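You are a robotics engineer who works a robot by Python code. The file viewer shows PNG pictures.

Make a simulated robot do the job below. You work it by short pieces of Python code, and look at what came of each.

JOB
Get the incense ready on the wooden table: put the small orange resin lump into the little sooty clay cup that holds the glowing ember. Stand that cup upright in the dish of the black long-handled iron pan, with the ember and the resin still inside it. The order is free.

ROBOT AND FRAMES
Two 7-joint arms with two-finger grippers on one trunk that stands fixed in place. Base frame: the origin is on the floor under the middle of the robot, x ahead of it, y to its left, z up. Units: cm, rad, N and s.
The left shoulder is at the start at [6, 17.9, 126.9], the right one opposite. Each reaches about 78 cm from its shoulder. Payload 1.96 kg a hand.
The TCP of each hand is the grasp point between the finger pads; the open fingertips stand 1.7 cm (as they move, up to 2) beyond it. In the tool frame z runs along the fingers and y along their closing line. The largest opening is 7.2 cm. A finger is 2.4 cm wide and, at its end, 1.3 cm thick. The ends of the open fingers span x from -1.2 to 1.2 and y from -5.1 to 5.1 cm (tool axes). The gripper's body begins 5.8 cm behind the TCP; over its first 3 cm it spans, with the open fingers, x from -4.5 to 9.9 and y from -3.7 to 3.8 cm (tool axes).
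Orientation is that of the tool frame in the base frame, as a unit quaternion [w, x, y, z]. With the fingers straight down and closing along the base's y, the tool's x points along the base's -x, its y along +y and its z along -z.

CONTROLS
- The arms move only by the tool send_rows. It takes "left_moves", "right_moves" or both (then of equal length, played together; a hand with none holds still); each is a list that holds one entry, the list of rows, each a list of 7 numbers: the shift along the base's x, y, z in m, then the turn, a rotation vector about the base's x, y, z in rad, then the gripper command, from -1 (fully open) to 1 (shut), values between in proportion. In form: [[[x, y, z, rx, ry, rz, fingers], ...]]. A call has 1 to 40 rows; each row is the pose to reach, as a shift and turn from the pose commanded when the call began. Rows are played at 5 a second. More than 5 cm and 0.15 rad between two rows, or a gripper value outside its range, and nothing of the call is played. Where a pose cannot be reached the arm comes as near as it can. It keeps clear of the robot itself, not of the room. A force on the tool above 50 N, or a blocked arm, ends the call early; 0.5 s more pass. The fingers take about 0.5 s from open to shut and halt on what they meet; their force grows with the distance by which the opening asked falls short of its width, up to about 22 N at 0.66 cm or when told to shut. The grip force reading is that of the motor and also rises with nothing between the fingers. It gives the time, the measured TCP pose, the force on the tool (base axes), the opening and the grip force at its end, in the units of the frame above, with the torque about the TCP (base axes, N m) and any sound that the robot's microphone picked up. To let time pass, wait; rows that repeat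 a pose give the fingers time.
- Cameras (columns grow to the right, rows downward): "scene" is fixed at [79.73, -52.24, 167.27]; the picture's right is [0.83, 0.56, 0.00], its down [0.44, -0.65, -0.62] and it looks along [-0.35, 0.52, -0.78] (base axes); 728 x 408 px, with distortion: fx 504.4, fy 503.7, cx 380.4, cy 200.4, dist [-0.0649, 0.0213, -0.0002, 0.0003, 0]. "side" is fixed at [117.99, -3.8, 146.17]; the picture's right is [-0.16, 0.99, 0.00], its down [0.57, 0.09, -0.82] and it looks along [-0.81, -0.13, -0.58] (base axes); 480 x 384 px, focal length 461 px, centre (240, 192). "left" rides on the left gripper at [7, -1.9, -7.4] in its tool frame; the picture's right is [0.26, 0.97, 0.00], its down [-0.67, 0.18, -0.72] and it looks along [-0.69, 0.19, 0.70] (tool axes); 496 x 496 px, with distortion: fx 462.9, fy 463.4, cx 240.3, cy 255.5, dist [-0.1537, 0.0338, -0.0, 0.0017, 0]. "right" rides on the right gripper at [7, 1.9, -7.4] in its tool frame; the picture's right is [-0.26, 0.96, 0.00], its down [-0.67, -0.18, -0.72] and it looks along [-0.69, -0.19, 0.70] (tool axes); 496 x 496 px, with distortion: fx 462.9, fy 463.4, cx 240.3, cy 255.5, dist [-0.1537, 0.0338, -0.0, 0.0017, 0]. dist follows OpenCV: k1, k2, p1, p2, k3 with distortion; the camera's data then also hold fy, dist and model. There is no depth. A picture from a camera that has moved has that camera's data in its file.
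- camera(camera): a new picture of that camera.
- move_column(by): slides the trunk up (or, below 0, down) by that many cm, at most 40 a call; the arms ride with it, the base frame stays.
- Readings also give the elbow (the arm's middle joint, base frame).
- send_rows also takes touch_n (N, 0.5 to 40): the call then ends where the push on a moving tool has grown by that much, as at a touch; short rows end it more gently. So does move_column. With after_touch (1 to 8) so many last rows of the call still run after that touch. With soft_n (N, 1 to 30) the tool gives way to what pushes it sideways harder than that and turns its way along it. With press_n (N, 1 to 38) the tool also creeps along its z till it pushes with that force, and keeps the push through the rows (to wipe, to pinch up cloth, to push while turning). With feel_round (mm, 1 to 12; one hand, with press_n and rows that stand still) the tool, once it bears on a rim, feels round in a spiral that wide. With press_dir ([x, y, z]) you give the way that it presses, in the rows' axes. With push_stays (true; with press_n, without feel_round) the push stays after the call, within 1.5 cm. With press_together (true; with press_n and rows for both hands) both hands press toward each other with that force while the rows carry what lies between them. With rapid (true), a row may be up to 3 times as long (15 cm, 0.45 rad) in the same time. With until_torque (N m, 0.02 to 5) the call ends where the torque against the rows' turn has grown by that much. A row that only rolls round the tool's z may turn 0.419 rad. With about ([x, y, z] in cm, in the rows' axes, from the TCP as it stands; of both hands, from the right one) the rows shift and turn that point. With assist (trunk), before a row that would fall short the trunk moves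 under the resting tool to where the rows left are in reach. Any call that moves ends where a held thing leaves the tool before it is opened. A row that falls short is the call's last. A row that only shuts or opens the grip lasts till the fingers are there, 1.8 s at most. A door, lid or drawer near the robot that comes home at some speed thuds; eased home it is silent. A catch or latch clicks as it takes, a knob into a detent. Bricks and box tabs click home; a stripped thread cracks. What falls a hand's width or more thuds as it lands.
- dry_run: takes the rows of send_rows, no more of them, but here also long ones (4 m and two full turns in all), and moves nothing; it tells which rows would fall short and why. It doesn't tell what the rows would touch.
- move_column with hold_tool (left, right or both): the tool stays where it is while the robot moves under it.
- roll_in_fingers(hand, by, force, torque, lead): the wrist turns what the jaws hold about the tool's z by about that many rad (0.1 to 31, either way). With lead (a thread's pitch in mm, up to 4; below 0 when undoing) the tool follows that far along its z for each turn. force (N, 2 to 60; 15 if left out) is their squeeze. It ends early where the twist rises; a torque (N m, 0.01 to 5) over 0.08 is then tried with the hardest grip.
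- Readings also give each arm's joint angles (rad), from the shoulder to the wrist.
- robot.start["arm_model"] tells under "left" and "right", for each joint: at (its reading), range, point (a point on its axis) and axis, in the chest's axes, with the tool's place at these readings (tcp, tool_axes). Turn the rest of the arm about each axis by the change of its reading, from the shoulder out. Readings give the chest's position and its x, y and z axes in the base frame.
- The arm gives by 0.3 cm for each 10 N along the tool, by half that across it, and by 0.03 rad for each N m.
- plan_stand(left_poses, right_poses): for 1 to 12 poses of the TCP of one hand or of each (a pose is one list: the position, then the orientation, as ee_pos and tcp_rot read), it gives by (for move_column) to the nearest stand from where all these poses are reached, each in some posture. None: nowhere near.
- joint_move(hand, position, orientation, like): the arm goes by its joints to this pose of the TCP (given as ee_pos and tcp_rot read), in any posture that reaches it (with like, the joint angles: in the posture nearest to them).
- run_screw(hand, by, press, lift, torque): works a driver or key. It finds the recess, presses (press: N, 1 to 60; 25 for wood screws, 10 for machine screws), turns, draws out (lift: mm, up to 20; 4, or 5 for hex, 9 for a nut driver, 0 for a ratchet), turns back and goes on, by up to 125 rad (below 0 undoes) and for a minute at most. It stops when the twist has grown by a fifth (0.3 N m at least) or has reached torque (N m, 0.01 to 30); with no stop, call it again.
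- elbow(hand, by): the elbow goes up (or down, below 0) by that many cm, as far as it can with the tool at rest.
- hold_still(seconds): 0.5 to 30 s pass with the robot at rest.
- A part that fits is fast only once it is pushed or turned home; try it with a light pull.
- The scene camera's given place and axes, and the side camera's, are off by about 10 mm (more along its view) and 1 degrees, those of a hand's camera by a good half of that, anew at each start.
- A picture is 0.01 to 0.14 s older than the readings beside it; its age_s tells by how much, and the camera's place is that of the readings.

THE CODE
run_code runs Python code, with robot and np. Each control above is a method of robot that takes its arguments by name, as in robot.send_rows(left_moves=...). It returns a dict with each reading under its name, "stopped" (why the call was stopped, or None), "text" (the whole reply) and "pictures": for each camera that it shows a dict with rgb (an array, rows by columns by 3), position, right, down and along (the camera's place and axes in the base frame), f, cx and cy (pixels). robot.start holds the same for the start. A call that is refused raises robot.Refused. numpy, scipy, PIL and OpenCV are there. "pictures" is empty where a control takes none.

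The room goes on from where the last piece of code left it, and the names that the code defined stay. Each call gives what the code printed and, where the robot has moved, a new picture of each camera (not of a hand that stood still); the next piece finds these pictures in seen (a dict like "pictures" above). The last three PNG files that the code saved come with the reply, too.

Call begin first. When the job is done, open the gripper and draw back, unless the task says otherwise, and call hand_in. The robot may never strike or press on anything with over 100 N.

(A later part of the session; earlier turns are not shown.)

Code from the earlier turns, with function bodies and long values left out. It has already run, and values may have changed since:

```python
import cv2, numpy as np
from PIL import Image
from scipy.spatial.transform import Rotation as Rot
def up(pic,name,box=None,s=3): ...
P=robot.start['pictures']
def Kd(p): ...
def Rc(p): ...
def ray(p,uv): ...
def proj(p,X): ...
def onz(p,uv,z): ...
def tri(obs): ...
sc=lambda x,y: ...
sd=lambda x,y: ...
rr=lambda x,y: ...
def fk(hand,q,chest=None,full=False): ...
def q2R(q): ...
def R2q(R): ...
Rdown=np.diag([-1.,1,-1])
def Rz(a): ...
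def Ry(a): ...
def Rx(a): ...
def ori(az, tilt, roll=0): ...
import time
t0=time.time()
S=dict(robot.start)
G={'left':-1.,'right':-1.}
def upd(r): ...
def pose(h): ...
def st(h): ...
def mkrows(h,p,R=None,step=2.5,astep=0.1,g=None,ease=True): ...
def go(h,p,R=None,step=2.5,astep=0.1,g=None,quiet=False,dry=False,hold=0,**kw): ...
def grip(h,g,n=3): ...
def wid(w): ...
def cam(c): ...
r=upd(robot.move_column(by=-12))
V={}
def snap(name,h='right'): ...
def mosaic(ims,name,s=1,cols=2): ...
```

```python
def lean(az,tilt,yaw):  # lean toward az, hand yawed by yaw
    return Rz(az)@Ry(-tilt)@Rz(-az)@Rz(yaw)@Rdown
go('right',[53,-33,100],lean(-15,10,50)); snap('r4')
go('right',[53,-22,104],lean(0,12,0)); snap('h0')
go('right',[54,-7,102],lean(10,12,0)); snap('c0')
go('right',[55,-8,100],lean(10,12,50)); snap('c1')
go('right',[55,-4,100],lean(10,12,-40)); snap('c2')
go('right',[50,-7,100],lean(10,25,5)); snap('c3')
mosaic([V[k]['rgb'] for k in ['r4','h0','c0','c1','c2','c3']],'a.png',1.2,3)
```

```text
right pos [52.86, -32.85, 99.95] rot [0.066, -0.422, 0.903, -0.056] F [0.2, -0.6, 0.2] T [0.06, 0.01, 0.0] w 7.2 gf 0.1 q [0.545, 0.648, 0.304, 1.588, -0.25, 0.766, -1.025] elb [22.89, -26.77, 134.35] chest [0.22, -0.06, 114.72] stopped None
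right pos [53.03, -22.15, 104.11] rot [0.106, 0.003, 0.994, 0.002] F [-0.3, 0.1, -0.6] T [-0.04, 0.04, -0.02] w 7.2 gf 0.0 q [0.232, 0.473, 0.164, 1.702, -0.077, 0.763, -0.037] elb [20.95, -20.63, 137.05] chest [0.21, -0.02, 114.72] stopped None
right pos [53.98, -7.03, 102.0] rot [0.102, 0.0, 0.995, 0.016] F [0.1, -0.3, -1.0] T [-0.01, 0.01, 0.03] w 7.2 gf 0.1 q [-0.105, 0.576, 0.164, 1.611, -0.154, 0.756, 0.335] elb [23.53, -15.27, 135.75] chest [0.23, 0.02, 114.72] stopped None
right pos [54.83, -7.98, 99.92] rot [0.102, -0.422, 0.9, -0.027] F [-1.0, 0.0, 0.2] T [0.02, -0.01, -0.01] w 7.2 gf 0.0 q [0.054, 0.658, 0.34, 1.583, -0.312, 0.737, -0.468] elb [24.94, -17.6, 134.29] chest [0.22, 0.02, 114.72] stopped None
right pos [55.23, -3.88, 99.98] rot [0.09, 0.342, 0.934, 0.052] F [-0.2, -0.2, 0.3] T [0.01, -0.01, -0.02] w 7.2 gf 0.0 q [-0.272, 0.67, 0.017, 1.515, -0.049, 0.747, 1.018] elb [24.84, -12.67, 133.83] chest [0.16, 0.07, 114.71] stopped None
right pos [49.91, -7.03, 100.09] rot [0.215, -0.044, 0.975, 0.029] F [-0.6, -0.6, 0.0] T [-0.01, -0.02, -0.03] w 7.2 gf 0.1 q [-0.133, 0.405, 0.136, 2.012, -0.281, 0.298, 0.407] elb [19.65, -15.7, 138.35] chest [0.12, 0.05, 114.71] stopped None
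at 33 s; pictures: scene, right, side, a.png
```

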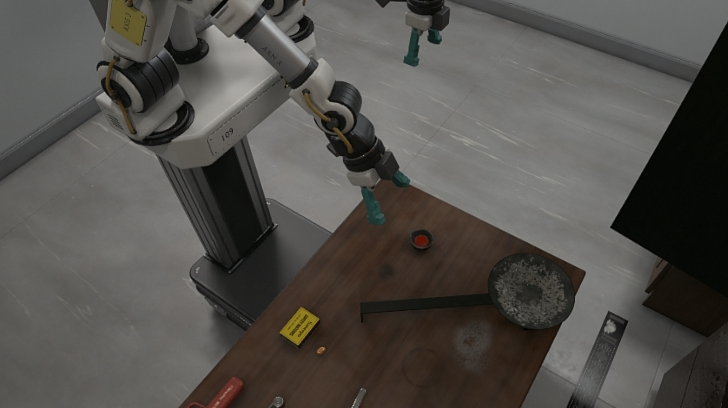

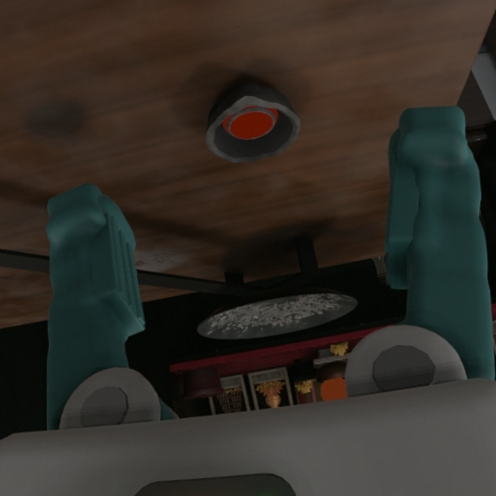

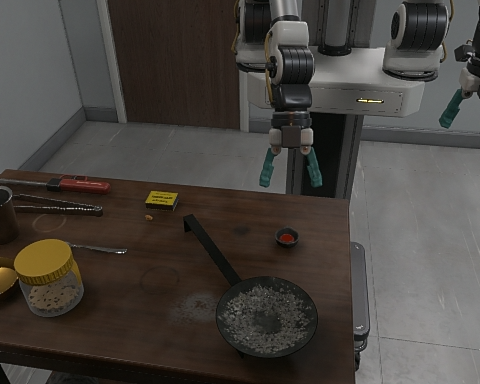

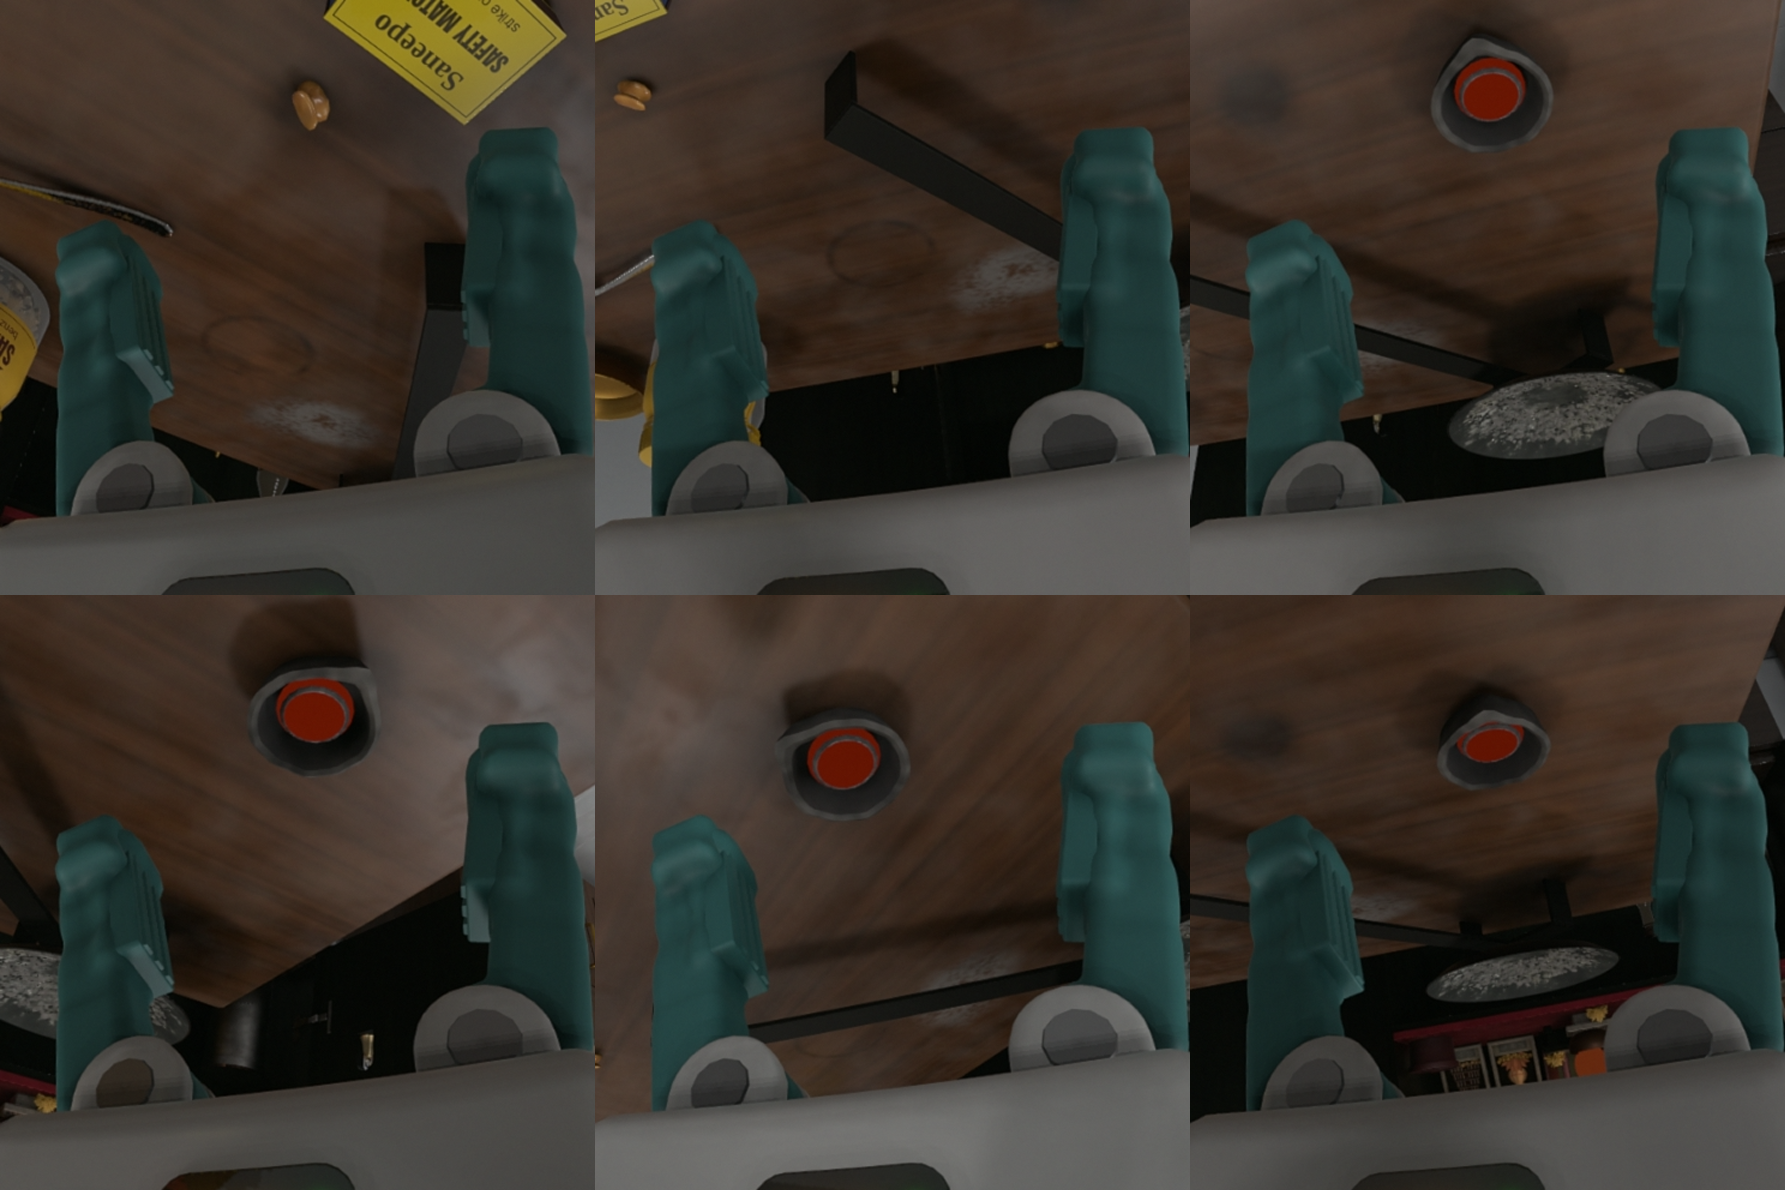

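```python
go('right',[62,-9,110],lean(8,25,0)); snap('p0')
go('right',[67,-9,107],lean(8,28,0)); snap('p1')
go('right',[66,-13,106],lean(5,28,30)); snap('p2')
go('right',[63,-3,106],lean(12,25,-30)); snap('p3')
go('right',[56,-10,102],lean(12,28,-5)); snap('p4')
def br(im,gam=0.6): return (255*(im/255.)**gam).astype(np.uint8)
mosaic([br(V[k]['rgb']) for k in ['p0','p1','p2','p3','p4','c3']],'a.png',1.2,3)
```

```text
right pos [61.91, -9.08, 110.07] rot [0.213, -0.002, 0.977, 0.028] F [-0.4, -0.1, 0.9] T [0.01, 0.04, 0.01] w 7.2 gf 0.1 q [-0.026, 0.609, 0.195, 1.333, -0.175, 0.78, 0.257] elb [24.42, -16.55, 135.08] chest [0.17, 0.04, 114.71] stopped None
right pos [67.08, -8.87, 106.96] rot [0.239, 0.0, 0.97, 0.035] F [0.5, 0.4, -0.7] T [0.01, 0.0, 0.02] w 7.2 gf 0.1 q [-0.045, 0.824, 0.18, 1.093, -0.187, 0.749, 0.243] elb [28.06, -15.98, 130.78] chest [0.19, 0.05, 114.71] stopped None
right pos [66.06, -13.07, 105.93] rot [0.238, -0.25, 0.938, -0.043] F [-0.5, 0.9, 0.2] T [-0.01, 0.03, -0.03] w 7.2 gf 0.1 q [0.096, 0.777, 0.281, 1.222, -0.29, 0.686, -0.283] elb [27.21, -18.99, 131.59] chest [0.18, 0.03, 114.71] stopped None
right pos [62.95, -2.95, 105.99] rot [0.196, 0.252, 0.943, 0.098] F [-0.2, -0.6, 0.7] T [0.01, -0.01, -0.04] w 7.2 gf 0.1 q [-0.239, 0.73, 0.04, 1.257, -0.084, 0.714, 0.838] elb [26.09, -12.62, 132.66] chest [0.17, 0.07, 114.71] stopped None
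right pos [55.97, -9.91, 102.07] rot [0.234, 0.044, 0.969, 0.063] F [0.4, -1.0, 0.0] T [0.0, -0.03, -0.04] w 7.2 gf 0.1 q [0.007, 0.501, 0.18, 1.803, -0.136, 0.354, 0.337] elb [22.15, -17.24, 136.95] chest [0.15, 0.05, 114.71] stopped None
at 45 s; pictures: scene, right, side, a.png
```

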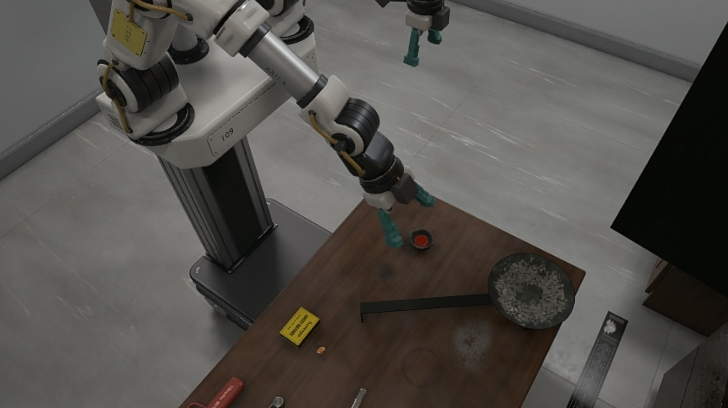

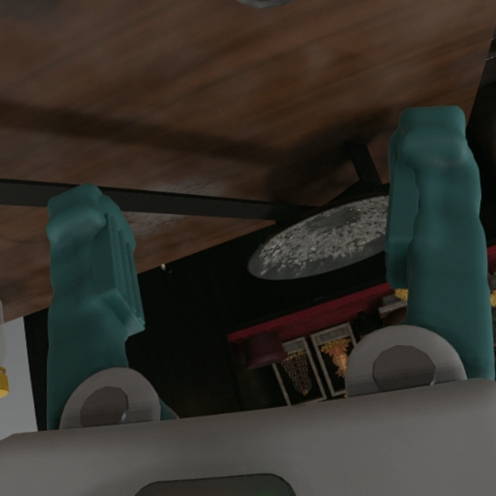

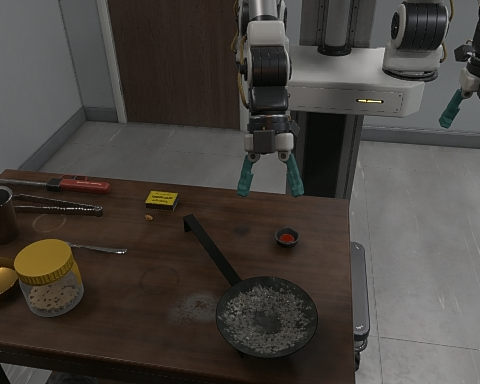

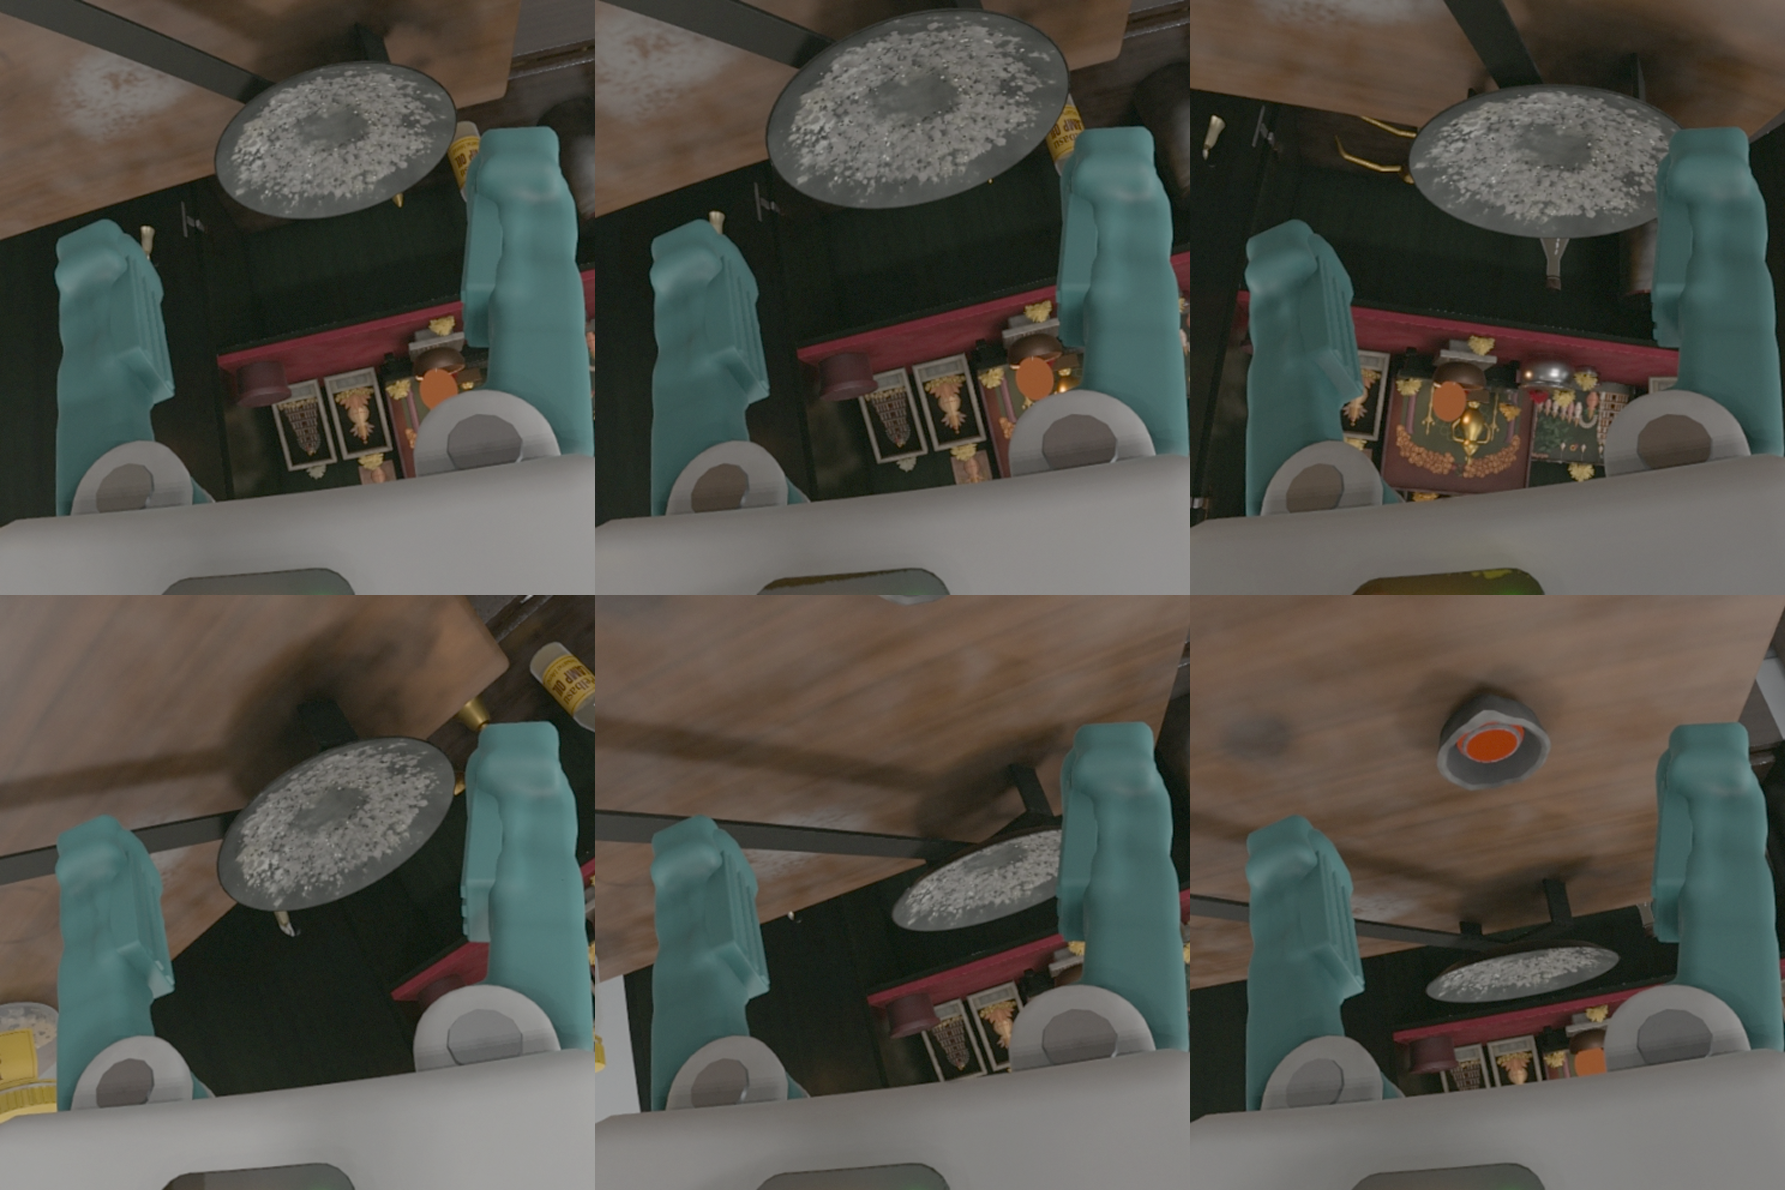

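```python
from scipy.optimize import least_squares
import itertools
V['s0']=dict(P['right']);V['s0']['tcp']=(np.array(robot.start['right_ee_pos']),q2R(robot.start['right_tcp_rot']))
mask=np.full((496,496),255,np.uint8)
cv2.fillPoly(mask,[np.array([[40,190],[95,175],[142,230],[150,330],[135,365],[180,410],[340,390],[345,340],[385,300],[382,130],[400,100],[470,100],[495,250],[495,495],[0,495],[0,430],[42,420]])],0)
sift=cv2.SIFT_create(contrastThreshold=0.015)
def feats(p):
    g=cv2.cvtColor(br(p['rgb']),cv2.COLOR_RGB2GRAY)
    g=cv2.resize(g,None,fx=2,fy=2,interpolation=cv2.INTER_CUBIC)
    k,d=sift.detectAndCompute(g,cv2.resize(mask,None,fx=2,fy=2))
    return (np.array([x.pt for x in k])-0.25+.5)/2-.5,d
F={k:feats(p) for k,p in V.items()}
def nrm(p,uv):
    K,d=Kd(p); n=cv2.undistortPointsIter(np.array(uv,float).reshape(-1,1,2),K,d,None,None,(3,50,1e-9))[:,0]
    return np.c_[n,np.ones(len(n))]
def cpose(p,x):
    tp,TR=p['tcp']
    return np.array(p['position'])+TR@x[:3], TR@Rot.from_rotvec(x[3:6]).as_matrix()@TR.T@Rc(p)
def tri2(a,b,na,nb,x):
    oa,Ra=cpose(V[a],x);ob,Rb=cpose(V[b],x)
    va=na@Ra.T;vb=nb@Rb.T
    va/=np.linalg.norm(va,axis=1)[:,None];vb/=np.linalg.norm(vb,axis=1)[:,None]
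    n=np.cross(va,vb);nn=np.linalg.norm(n,axis=1)
    d=ob-oa
    ta=np.einsum('ij,ij->i',np.cross(d,vb),n)/nn**2;tb=np.einsum('ij,ij->i',np.cross(d,va),n)/nn**2
    e=(n@d)/nn
    return (oa+va*ta[:,None]+ob+vb*tb[:,None])/2, e/np.sqrt(ta**2+tb**2)*463,ta,tb,nn
M={}
bf=cv2.BFMatcher()
for a,b in itertools.combinations(V,2):
    m=bf.knnMatch(F[a][1],F[b][1],k=2)
    m=[x for x,y in m if x.distance<0.72*y.distance]
    if len(m)<6: continue
    na=nrm(V[a],F[a][0][[x.queryIdx for x in m]]);nb=nrm(V[b],F[b][0][[x.trainIdx for x in m]])
    X,e,ta,tb,nn=tri2(a,b,na,nb,np.zeros(6))
    ok=(abs(e)<8)&(ta>5)&(tb>5)&(ta<200)
    if ok.sum()>=6: M[a,b]=(na[ok],nb[ok]); print(a,b,ok.sum(),np.median(e[ok]).round(2),end=' | ')
def res(x):
    return np.concatenate([tri2(a,b,*M[a,b],x)[1]*min(1,np.sqrt(30/len(M[a,b][0]))) for a,b in M]+[x[:3]/0.6,x[3:]/0.01])
sol=least_squares(res,np.zeros(6),loss='soft_l1',f_scale=0.7); XC=sol.x
print('\n',XC,np.median(abs(res(np.zeros(6)))),np.median(abs(res(XC))))
print(np.sqrt(np.diag(np.linalg.inv(sol.jac.T@sol.jac))))
```

```text
r0 r1 118 3.35 | r0 r2 66 -1.88 | r0 r3 88 -1.78 | r0 r4 95 1.44 | r0 h0 19 -3.28 | r0 s0 53 -0.17 | r1 r2 74 -2.29 | r1 r3 107 -2.93 | r1 r4 97 -2.86 | r1 h0 20 -3.57 | r1 s0 14 1.79 | r2 r3 65 0.5 | r2 r4 77 -2.95 | r2 h0 17 -6.93 | r2 s0 11 -1.63 | r3 r4 68 -3.32 | r3 h0 23 -3.74 | r3 s0 13 -0.95 | r4 h0 17 -5.41 | r4 s0 8 -0.25 | h0 s0 21 -2.18 | c0 c1 36 -2.63 | c0 c3 94 0.12 | c0 p0 122 -0.17 | c0 p1 96 -0.19 | c0 p2 42 0.54 | c0 p3 86 -1.82 | c0 p4 203 2.01 | c1 c3 31 -2.9 | c1 p0 27 -6.02 | c1 p1 21 -6.71 | c1 p2 29 -2.03 | c1 p3 6 -5.34 | c1 p4 40 -3.31 | c2 c3 7 -4.84 | c3 p0 79 -2.58 | c3 p1 75 -2.69 | c3 p2 28 -2.93 | c3 p3 14 -0.22 | c3 p4 154 -2.29 | p0 p1 872 0.16 | p0 p2 354 -2.06 | p0 p3 262 1.35 |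 p0 p4 174 0.23 | p1 p2 371 -2.55 | p1 p3 292 1.71 | p1 p4 178 0.01 | p2 p3 41 -0.74 | p2 p4 57 -0.18 | p3 p4 49 0.2 | 
 [ 0.519  0.026 -0.642  0.     0.006  0.006] 0.5746944510887881 0.1828947591470936
[0.022 0.018 0.049 0.001 0.001 0.001]
at 45 s; pictures: none, as the robot has not moved
```

```python
def cor(p,x=None):
    o,R=cpose(p,XC if x is None else x); q=dict(p); q['position']=o;q['right'],q['down'],q['along']=R.T; return q
pts=[]
for (a,b),(na,nb) in M.items():
    X,e,ta,tb,nn=tri2(a,b,na,nb,XC)
    ok=(abs(e)<0.6)&(nn>0.15)&(ta<45)
    pts.append(X[ok])
pts=np.vstack(pts);print(len(pts))
import matplotlib; matplotlib.use('Agg'); import matplotlib.pyplot as plt
fig,ax=plt.subplots(2,2,figsize=(14,11))
s=ax[0,0].scatter(pts[:,0],pts[:,1],c=pts[:,2],vmin=90,vmax=98,s=6,cmap='jet');plt.colorbar(s);ax[0,0].axis('equal')
pp=pts[np.hypot(pts[:,0]-77.7,pts[:,1]+7.2)<9]
ax[0,1].scatter(pp[:,0],pp[:,2],s=4);ax[1,0].scatter(pp[:,1],pp[:,2],s=4)
def rp(x): return pp[:,2]-(x[2]+x[3]*((pp[:,0]-x[0])**2+(pp[:,1]-x[1])**2))
so=least_squares(rp,[77.7,-7.2,95.5,0.03],loss='soft_l1',f_scale=0.1);print(so.x)
ax[1,1].scatter(np.hypot(pp[:,0]-so.x[0],pp[:,1]-so.x[1]),pp[:,2],s=4)
for a in ax.ravel(): a.grid()
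plt.savefig('a.png',dpi=90)
def blob(p,lo,hi,box=None):
    h=cv2.cvtColor(p['rgb'],cv2.COLOR_RGB2HSV); m=cv2.inRange(h,np.array(lo),np.array(hi))
    if box: mm=np.zeros_like(m);mm[box[1]:box[3],box[0]:box[2]]=255;m&=mm
    n,l,s,c=cv2.connectedComponentsWithStats(m); i=1+np.argmax(s[1:,4]); return c[i],s[i]
obs=[]
for k,c in dict(r0=(264,167),r1=(247,160),r2=(254,149),r3=(241,135),r4=(259,87),h0=(31,79)).items():
    cc,s=blob(V[k],(8,130,70),(22,255,255),(max(0,c[0]-30),c[1]-30,c[0]+30,c[1]+30)); print(k,cc,s)
    obs.append((cor(V[k]),(s[0]+(s[2]-1)/2,s[1]+(s[3]-1)/2)))
print(tri(obs))
mosaic([br(V[k]['rgb'])[max(0,c[1]-30):c[1]+30,c[0]-30:c[0]+30] for k,c in dict(r0=(264,167),r1=(247,160),r2=(254,149),r3=(241,135),r4=(259,87),h0=(31,79)).items()],'b.png',6,3)
mosaic([br(V[k]['rgb'])[c[1]-70:c[1]+70,c[0]-70:c[0]+70] for k,c in dict(c0=(250,75),c1=(262,100),c2=(206,138),c3=(252,120)).items()],'c.png',5,2)
```

```text
1454
Traceback (most recent call last):
  File "code10", line 10, in <module>
    import matplotlib; matplotlib.use('Agg'); import matplotlib.pyplot as plt
    ^^^^^^^^^^^^^^^^^
ModuleNotFoundError: No module named 'matplotlib'
at 45 s; pictures: none, as the robot has not moved
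```

```python
pp=pts[np.hypot(pts[:,0]-77.7,pts[:,1]+7.2)<9]
def rp(x): return pp[:,2]-(x[2]+x[3]*((pp[:,0]-x[0])**2+(pp[:,1]-x[1])**2))
so=least_squares(rp,[77.7,-7.2,95.5,0.03],loss='soft_l1',f_scale=0.1);print(so.x)
rad=np.hypot(pp[:,0]-so.x[0],pp[:,1]-so.x[1])
for r0 in np.arange(0,8,0.5):
    m=(rad>=r0)&(rad<r0+.5)
    if m.sum(): print(r0,m.sum(),np.percentile(pp[m,2],[20,50,80]))
mb=pts[np.hypot(pts[:,0]-50,pts[:,1]+31)<4];print('matchbox',np.percentile(mb,[5,50,95],axis=0))
tb=pts[(pts[:,2]<92.4)&(pts[:,2]>89)];print(len(tb),np.percentile(tb[:,2],[10,25,50,75,90]))
def blob(p,lo,hi,box=None):
    h=cv2.cvtColor(p['rgb'],cv2.COLOR_RGB2HSV); m=cv2.inRange(h,np.array(lo),np.array(hi))
    if box: mm=np.zeros_like(m);mm[box[1]:box[3],box[0]:box[2]]=255;m&=mm
    n,l,s,c=cv2.connectedComponentsWithStats(m); i=1+np.argmax(s[1:,4]); return c[i],s[i]
obs=[]
for k,c in dict(r0=(264,167),r1=(247,160),r2=(254,149),r3=(241,135),r4=(259,87),h0=(31,79)).items():
    cc,s=blob(V[k],(8,130,70),(22,255,255),(max(0,c[0]-30),c[1]-30,c[0]+30,c[1]+30)); print(k,cc,s)
    obs.append((cor(V[k]),(s[0]+(s[2]-1)/2,s[1]+(s[3]-1)/2)))
print(tri(obs))
mosaic([br(V[k]['rgb'])[max(0,c[1]-30):c[1]+30,c[0]-30:c[0]+30] for k,c in dict(r0=(264,167),r1=(247,160),r2=(254,149),r3=(241,135),r4=(259,87),h0=(31,79)).items()],'b.png',6,3)
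mosaic([br(V[k]['rgb'])[c[1]-70:c[1]+70,c[0]-70:c[0]+70] for k,c in dict(c0=(250,75),c1=(262,100),c2=(206,138),c3=(252,120)).items()],'c.png',5,2)
```

```text
[77.92  -7.522 93.83   0.036]
0.5 2 [93.588 93.642 93.696]
1.0 2 [93.888 93.957 94.027]
1.5 12 [93.832 93.995 94.061]
2.0 49 [93.817 93.916 94.16 ]
2.5 45 [93.902 94.028 94.256]
3.0 80 [94.033 94.192 94.378]
3.5 112 [94.18  94.311 94.535]
4.0 135 [94.331 94.49  94.703]
4.5 185 [94.445 94.676 94.817]
5.0 205 [94.643 94.891 95.056]
5.5 170 [94.78  95.01  95.185]
6.0 68 [95.007 95.161 95.357]
6.5 23 [95.371 95.521 95.795]
7.0 3 [95.367 95.387 95.419]
matchbox [[ 48.403 -33.128  91.289]
 [ 49.699 -31.177  91.623]
 [ 51.262 -29.162  92.092]]
350 [90.802 91.333 91.608 91.697 92.073]
r0 [263.879 167.933] [250 157  29  24 448]
r1 [246.912 160.804] [228 146  39  32 821]
r2 [254.135 149.727] [239 137  32  26 651]
r3 [241.009 135.875] [224 123  35  26 679]
r4 [258.415  88.051] [244  69  31  40 725]
h0 [31.19  79.222] [ 17  68  30  25 504]
(array([ 54.65, -32.69,  90.59]), [0.14, 0.13, 0.06, 0.02, 0.01, 0.02])
at 45 s; pictures: b.png, c.png
```

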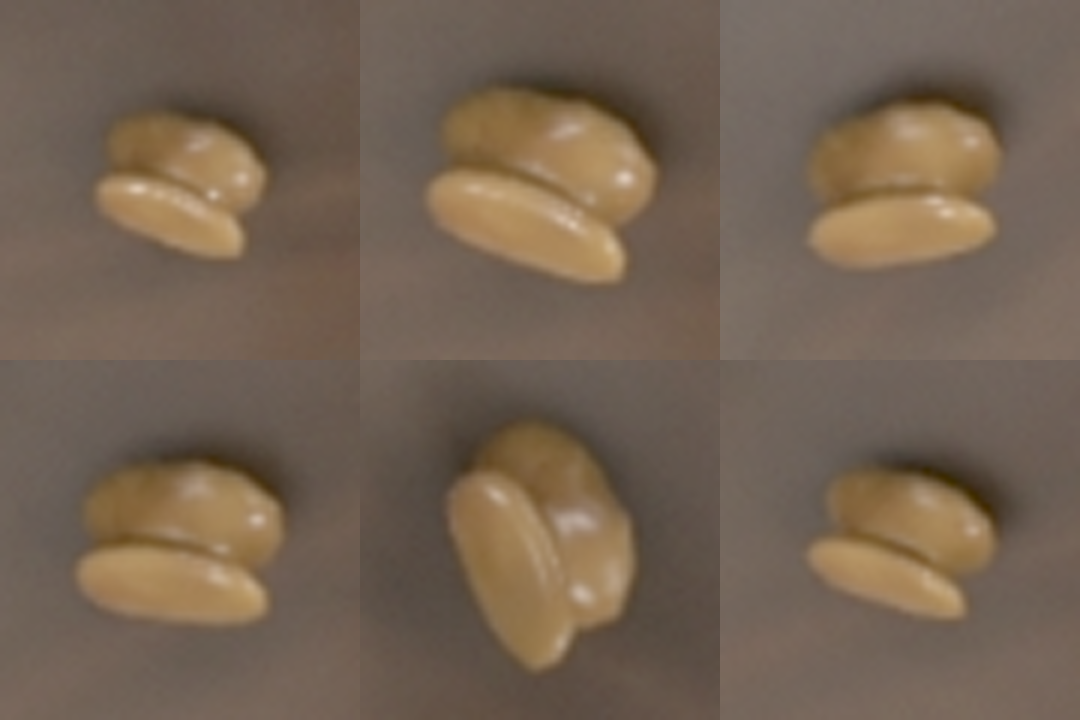

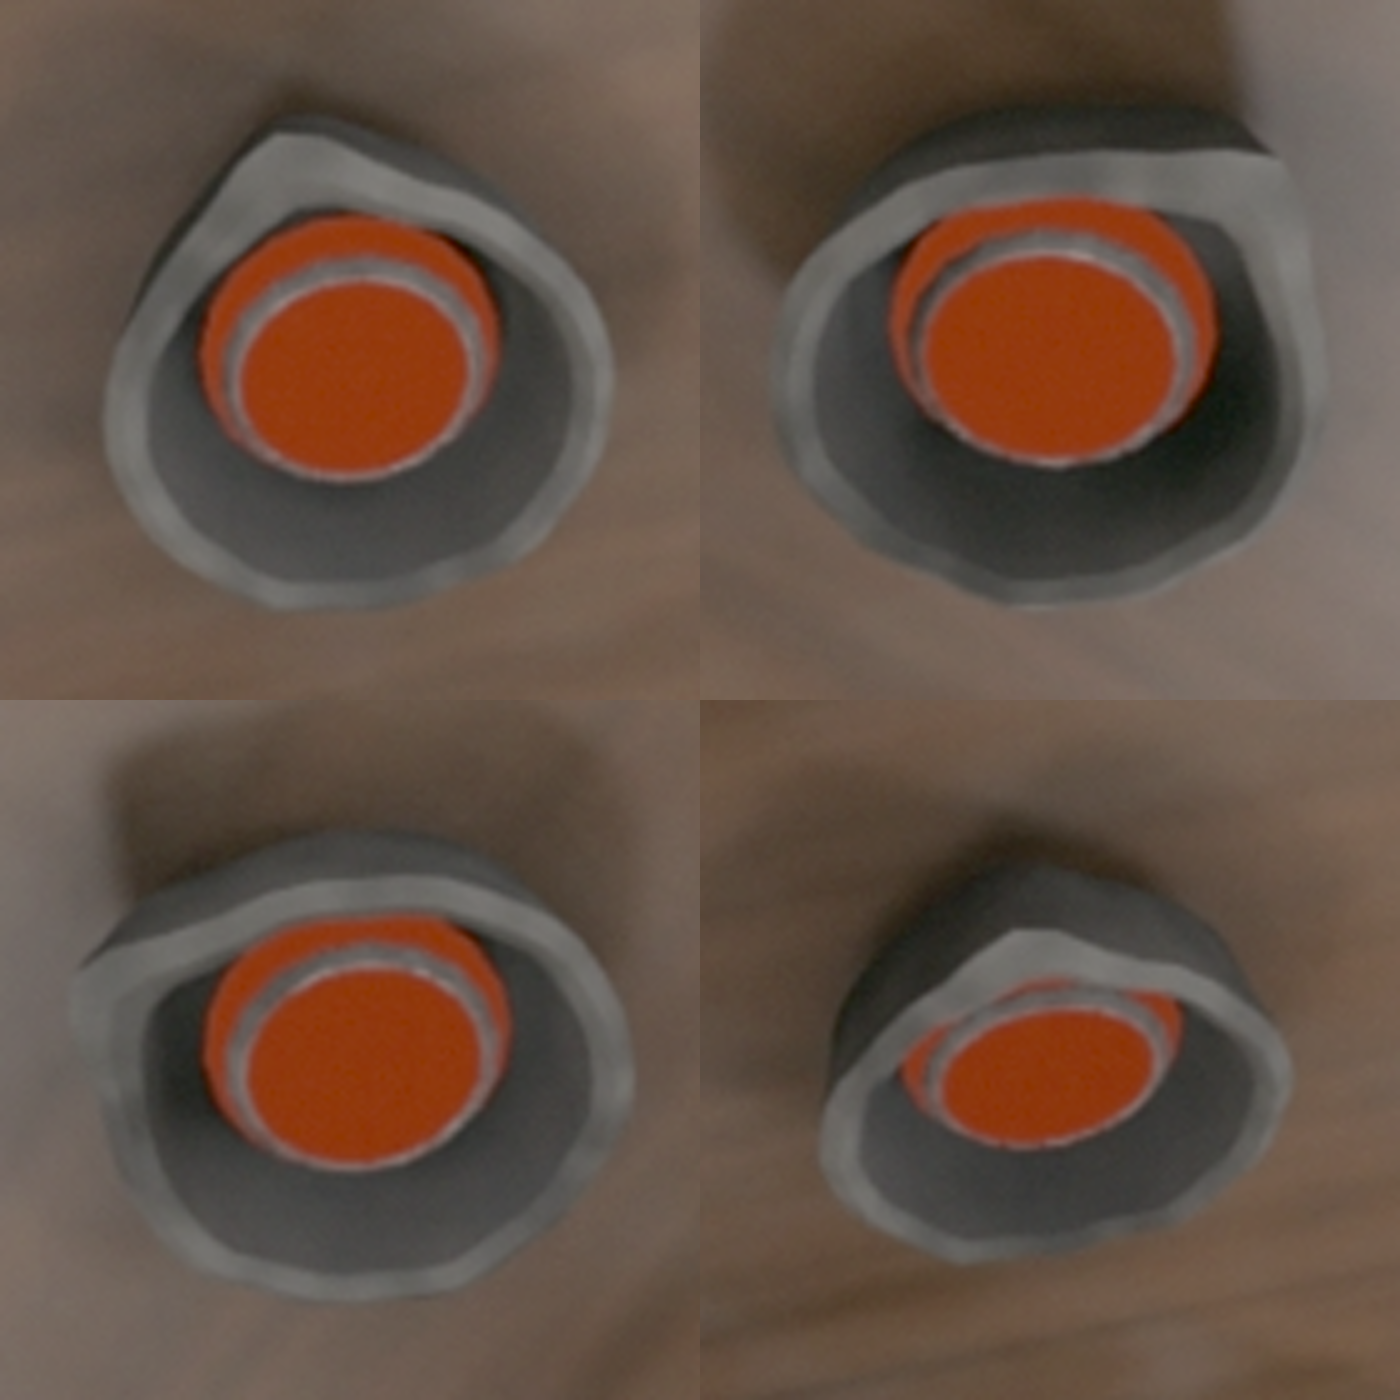

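```python
off=dict(c0=(180,5,0,0),c1=(192,30,700,0),c2=(136,68,0,700),c3=(182,50,700,700))
def cu(k,u): o=off[k]; return (o[0]+(u[0]-o[2]+.5)/5-.5,o[1]+(u[1]-o[3]+.5)/5-.5)
print('ember',tri([(cor(V[k]),cu(k,u)) for k,u in dict(c0=(355,376),c1=(1050,355),c2=(365,1066),c3=(1048,1077)).items()]))
print('spout',tri([(cor(V[k]),cu(k,u)) for k,u in dict(c0=(295,133),c1=(1278,160),c2=(75,980),c3=(1030,930)).items()]))
rim=dict(c0=[(105,420),(130,520),(200,575),(280,607),(380,610),(480,580),(560,520),(605,430),(613,370),(590,290),(530,230),(470,190),(135,305)],
c1=[(772,380),(800,470),(880,545),(1000,602),(1100,603),(1200,570),(1290,490),(1325,380),(790,285),(860,210),(960,168),(1060,153)],
c2=[(130,1185),(210,1255),(300,1295),(400,1298),(480,1280),(560,1220),(620,1140),(635,1060),(610,980),(540,915),(440,878),(340,878)],
c3=[(820,1150),(850,1210),(950,1260),(1050,1258),(1170,1215),(1260,1150),(1293,1075),(1260,1010),(1200,975),(850,1070)])
def fitcirc(obs,x0):
    def f(x): return np.array([np.linalg.norm(onz(p,u,x[2])[:2]-x[:2])-x[3] for p,u in obs])
    s=least_squares(f,x0,loss='soft_l1',f_scale=0.1); return s.x,np.abs(s.fun).mean()
print('cup rim',fitcirc([(cor(V[k]),cu(k,u)) for k in rim for u in rim[k]],[57,-6,93,2]))
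def mo(u,i,s=1.2): return ((u[0]-595*(i%3)+.5)/s-.5,(u[1]-595*(i//3)+.5)/s-.5)
pr={('p0',0):[(215,160),(245,102),(300,72),(370,61),(430,78),(456,120),(430,170),(370,205),(300,219),(240,203)],
('p1',1):[(766,140),(790,83),(850,35),(950,10),(1030,25),(1069,80),(1040,140),(970,190),(880,209),(800,191)],
('p2',2):[(1410,160),(1440,112),(1540,85),(1630,100),(1440,206),(1550,237),(1630,226)],
('p3',3):[(217,865),(250,795),(320,750),(400,737),(453,780),(420,840),(350,890),(270,911)]}
print('pan rim',fitcirc([(cor(V[k]),mo(u,i)) for (k,i),us in pr.items() for u in us],[77.7,-7,96,7]))
def circ(c,r,n=60): t=np.linspace(0,2*np.pi,n); return np.c_[c[0]+r*np.cos(t),c[1]+r*np.sin(t),np.full(n,c[2])]
def draw(p,curves,s=2,gam=0.6):
    im=cv2.resize(br(p['rgb'],gam),None,fx=s,fy=s,interpolation=cv2.INTER_CUBIC)
    for c in curves:
        u=(proj(p,c)+.5)*s-.5
        cv2.polylines(im,[np.round(u*8).astype(np.int32)],False,(0,255,0),1,cv2.LINE_AA,3)
    return im
up({'rgb':br(V['c3']['rgb'],.45)},'a.png',(130,200,400,360),5)
up({'rgb':br(V['p4']['rgb'],.45)},'b.png',(130,110,400,300),5)
```

```text
ember (array([57.08, -6.53, 91.49]), [0.15, 0.21, 0.05, 0.17])
spout (array([54.36, -6.45, 92.06]), [0.22, 0.26, 0.07, 0.14])
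cup rim (array([57.108, -6.517, 92.03 ,  2.163]), np.float64(0.11823309733554761))
pan rim (array([78.199, -7.756, 95.586,  6.866]), np.float64(0.12055173329635764))
at 45 s; pictures: a.png, b.png
```

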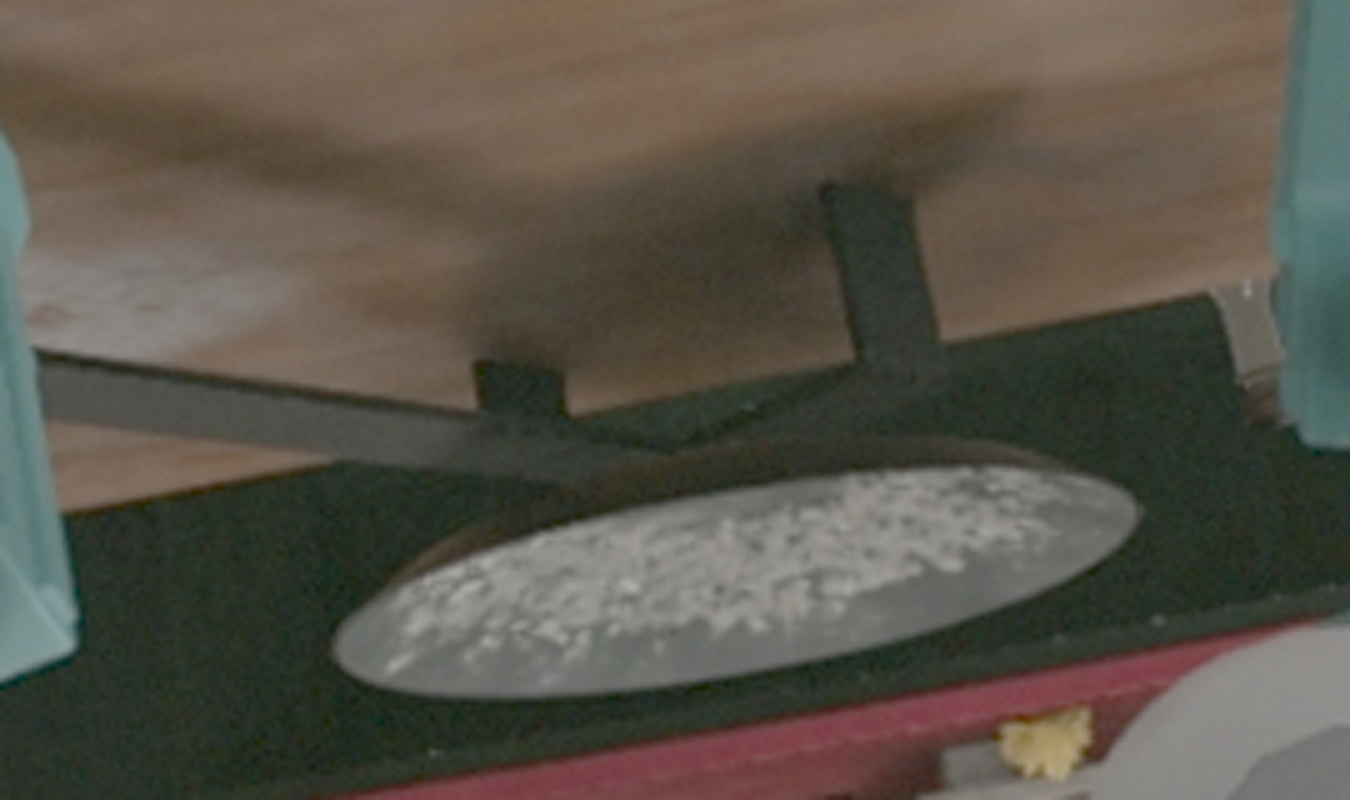

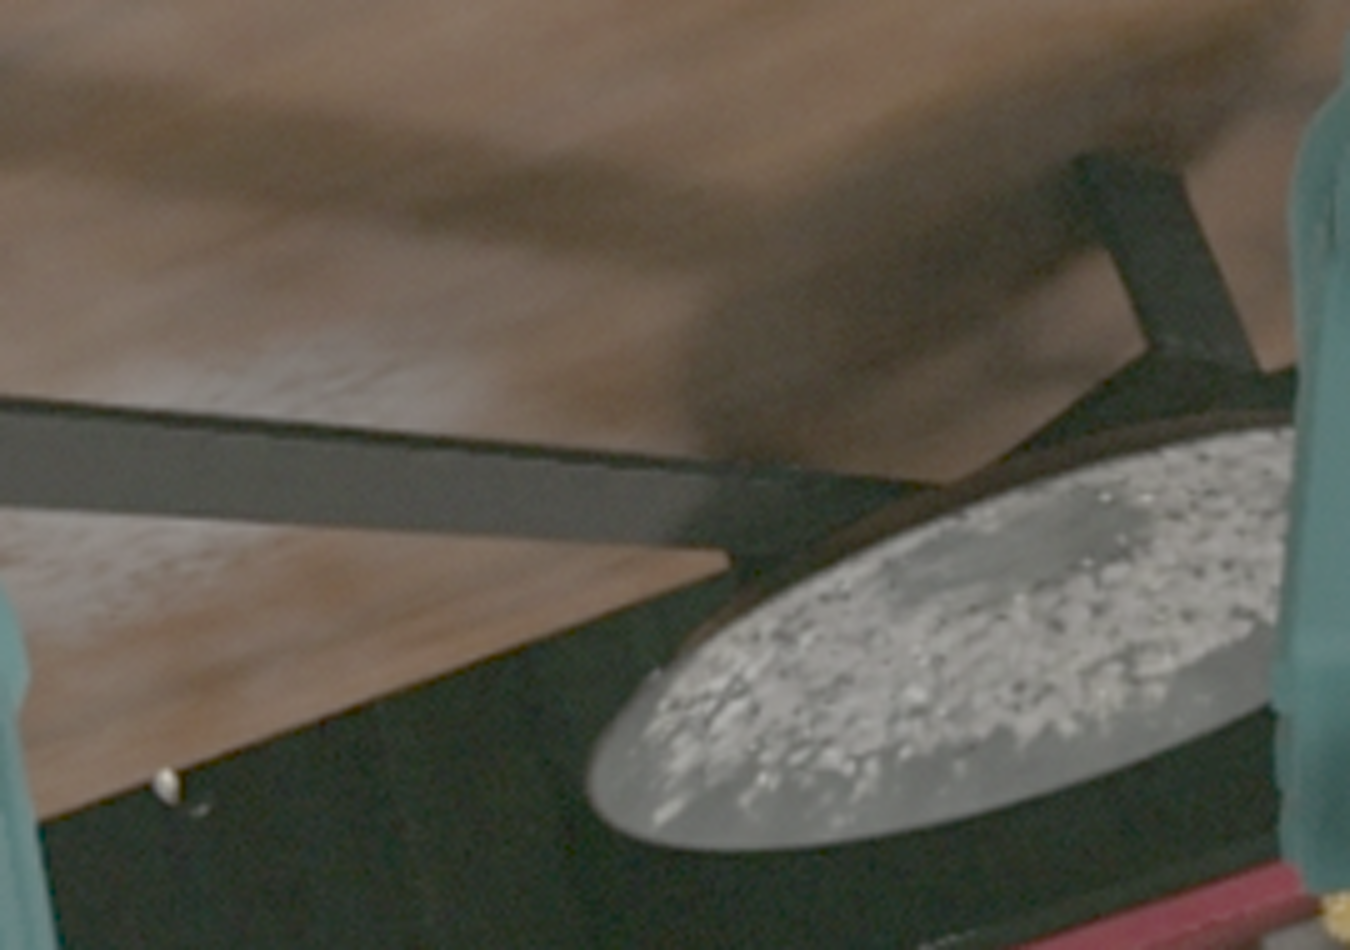

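```python
go('right',[52,-15,100],lean(0,8,0))
ims=[];ims2=[]
for w in [7.2,5.5,4.3,2.2,1.0,0]:
    grip('right',wid(w),4)
    p=snap('g%.1f'%w);ims.append(br(p['rgb']))
    s=cam('side');u=proj(s,pose('right')[0])[0].astype(int);ims2.append(br(s['rgb'])[u[1]-70:u[1]+30,u[0]-50:u[0]+50])
mosaic(ims,'a.png',1.1,3);mosaic(ims2,'b.png',5,3)
mbc=[(53.5,0)]
c=[tri([(cor(V['r0']),(216,136)),(cor(V['r1']),((945-694)/1.4,162/1.4)),(cor(V['r2']),(240/1.4,(904-694)/1.4)),(cor(V['r3']),(164,111))]),
tri([(cor(V['r0']),(329,111)),(cor(V['r1']),((1165-694)/1.4,108/1.4)),(cor(V['r2']),(362/1.4,(762-694)/1.4)),(cor(V['r3']),(287,39))])]
print(c)
```

```text
right pos [52.03, -15.15, 99.84] rot [0.071, -0.001, 0.997, 0.0] F [-0.2, -0.2, -0.3] T [-0.03, 0.03, -0.03] w 7.2 gf 0.0 q [0.113, 0.557, 0.218, 1.721, -0.185, 0.738, 0.19] elb [23.03, -19.19, 136.13] chest [0.15, 0.02, 114.71] stopped None
right pos [52.06, -15.13, 99.86] rot [0.072, -0.001, 0.997, 0.0] F [0.1, 0.3, 0.6] T [0.01, 0.02, 0.01] w 7.2 gf 0.0 q [0.112, 0.557, 0.216, 1.721, -0.185, 0.738, 0.192] elb [23.26, -19.03, 135.8] chest [0.15, 0.03, 114.71] stopped None
right pos [52.02, -15.13, 99.95] rot [0.071, -0.001, 0.997, 0.0] F [-0.4, -0.9, -0.3] T [0.03, -0.03, -0.02] w 5.49 gf 0.1 q [0.112, 0.557, 0.216, 1.721, -0.185, 0.74, 0.192] elb [23.26, -19.03, 135.8] chest [0.15, 0.03, 114.71] stopped None
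right pos [52.05, -15.17, 99.96] rot [0.07, -0.001, 0.998, 0.0] F [0.3, 0.2, -0.4] T [0.01, 0.01, 0.05] w 4.31 gf 0.1 q [0.112, 0.557, 0.216, 1.719, -0.185, 0.742, 0.192] elb [23.26, -19.03, 135.8] chest [0.15, 0.03, 114.71] stopped None
right pos [52.02, -15.12, 99.97] rot [0.07, -0.001, 0.998, 0.0] F [0.4, -0.2, -0.9] T [0.0, -0.01, -0.01] w 2.21 gf 0.0 q [0.112, 0.557, 0.216, 1.719, -0.185, 0.744, 0.192] elb [23.26, -19.03, 135.8] chest [0.15, 0.03, 114.71] stopped None
right pos [52.04, -15.16, 99.98] rot [0.069, -0.001, 0.998, -0.001] F [0.3, -0.2, 0.2] T [0.04, 0.0, -0.02] w 1.0 gf 0.0 q [0.112, 0.559, 0.216, 1.717, -0.185, 0.745, 0.192] elb [23.26, -19.03, 135.8] chest [0.15, 0.03, 114.71] stopped None
right pos [51.97, -15.24, 100.03] rot [0.069, -0.001, 0.998, -0.001] F [-0.2, 0.1, 0.3] T [0.01, 0.01, 0.04] w 0.02 gf 21.4 q [0.112, 0.559, 0.216, 1.716, -0.185, 0.747, 0.19] elb [22.86, -19.03, 135.85] chest [0.15, 0.03, 114.71] stopped None
[(array([ 51.56, -34.39,  91.49]), [0.13, 0.17, 0.04, 0.02]), (array([ 51.48, -28.85,  91.76]), [0.14, 0.16, 0.02, 0.05])]
at 54 s; pictures: scene, right, side, a.png, b.png
```

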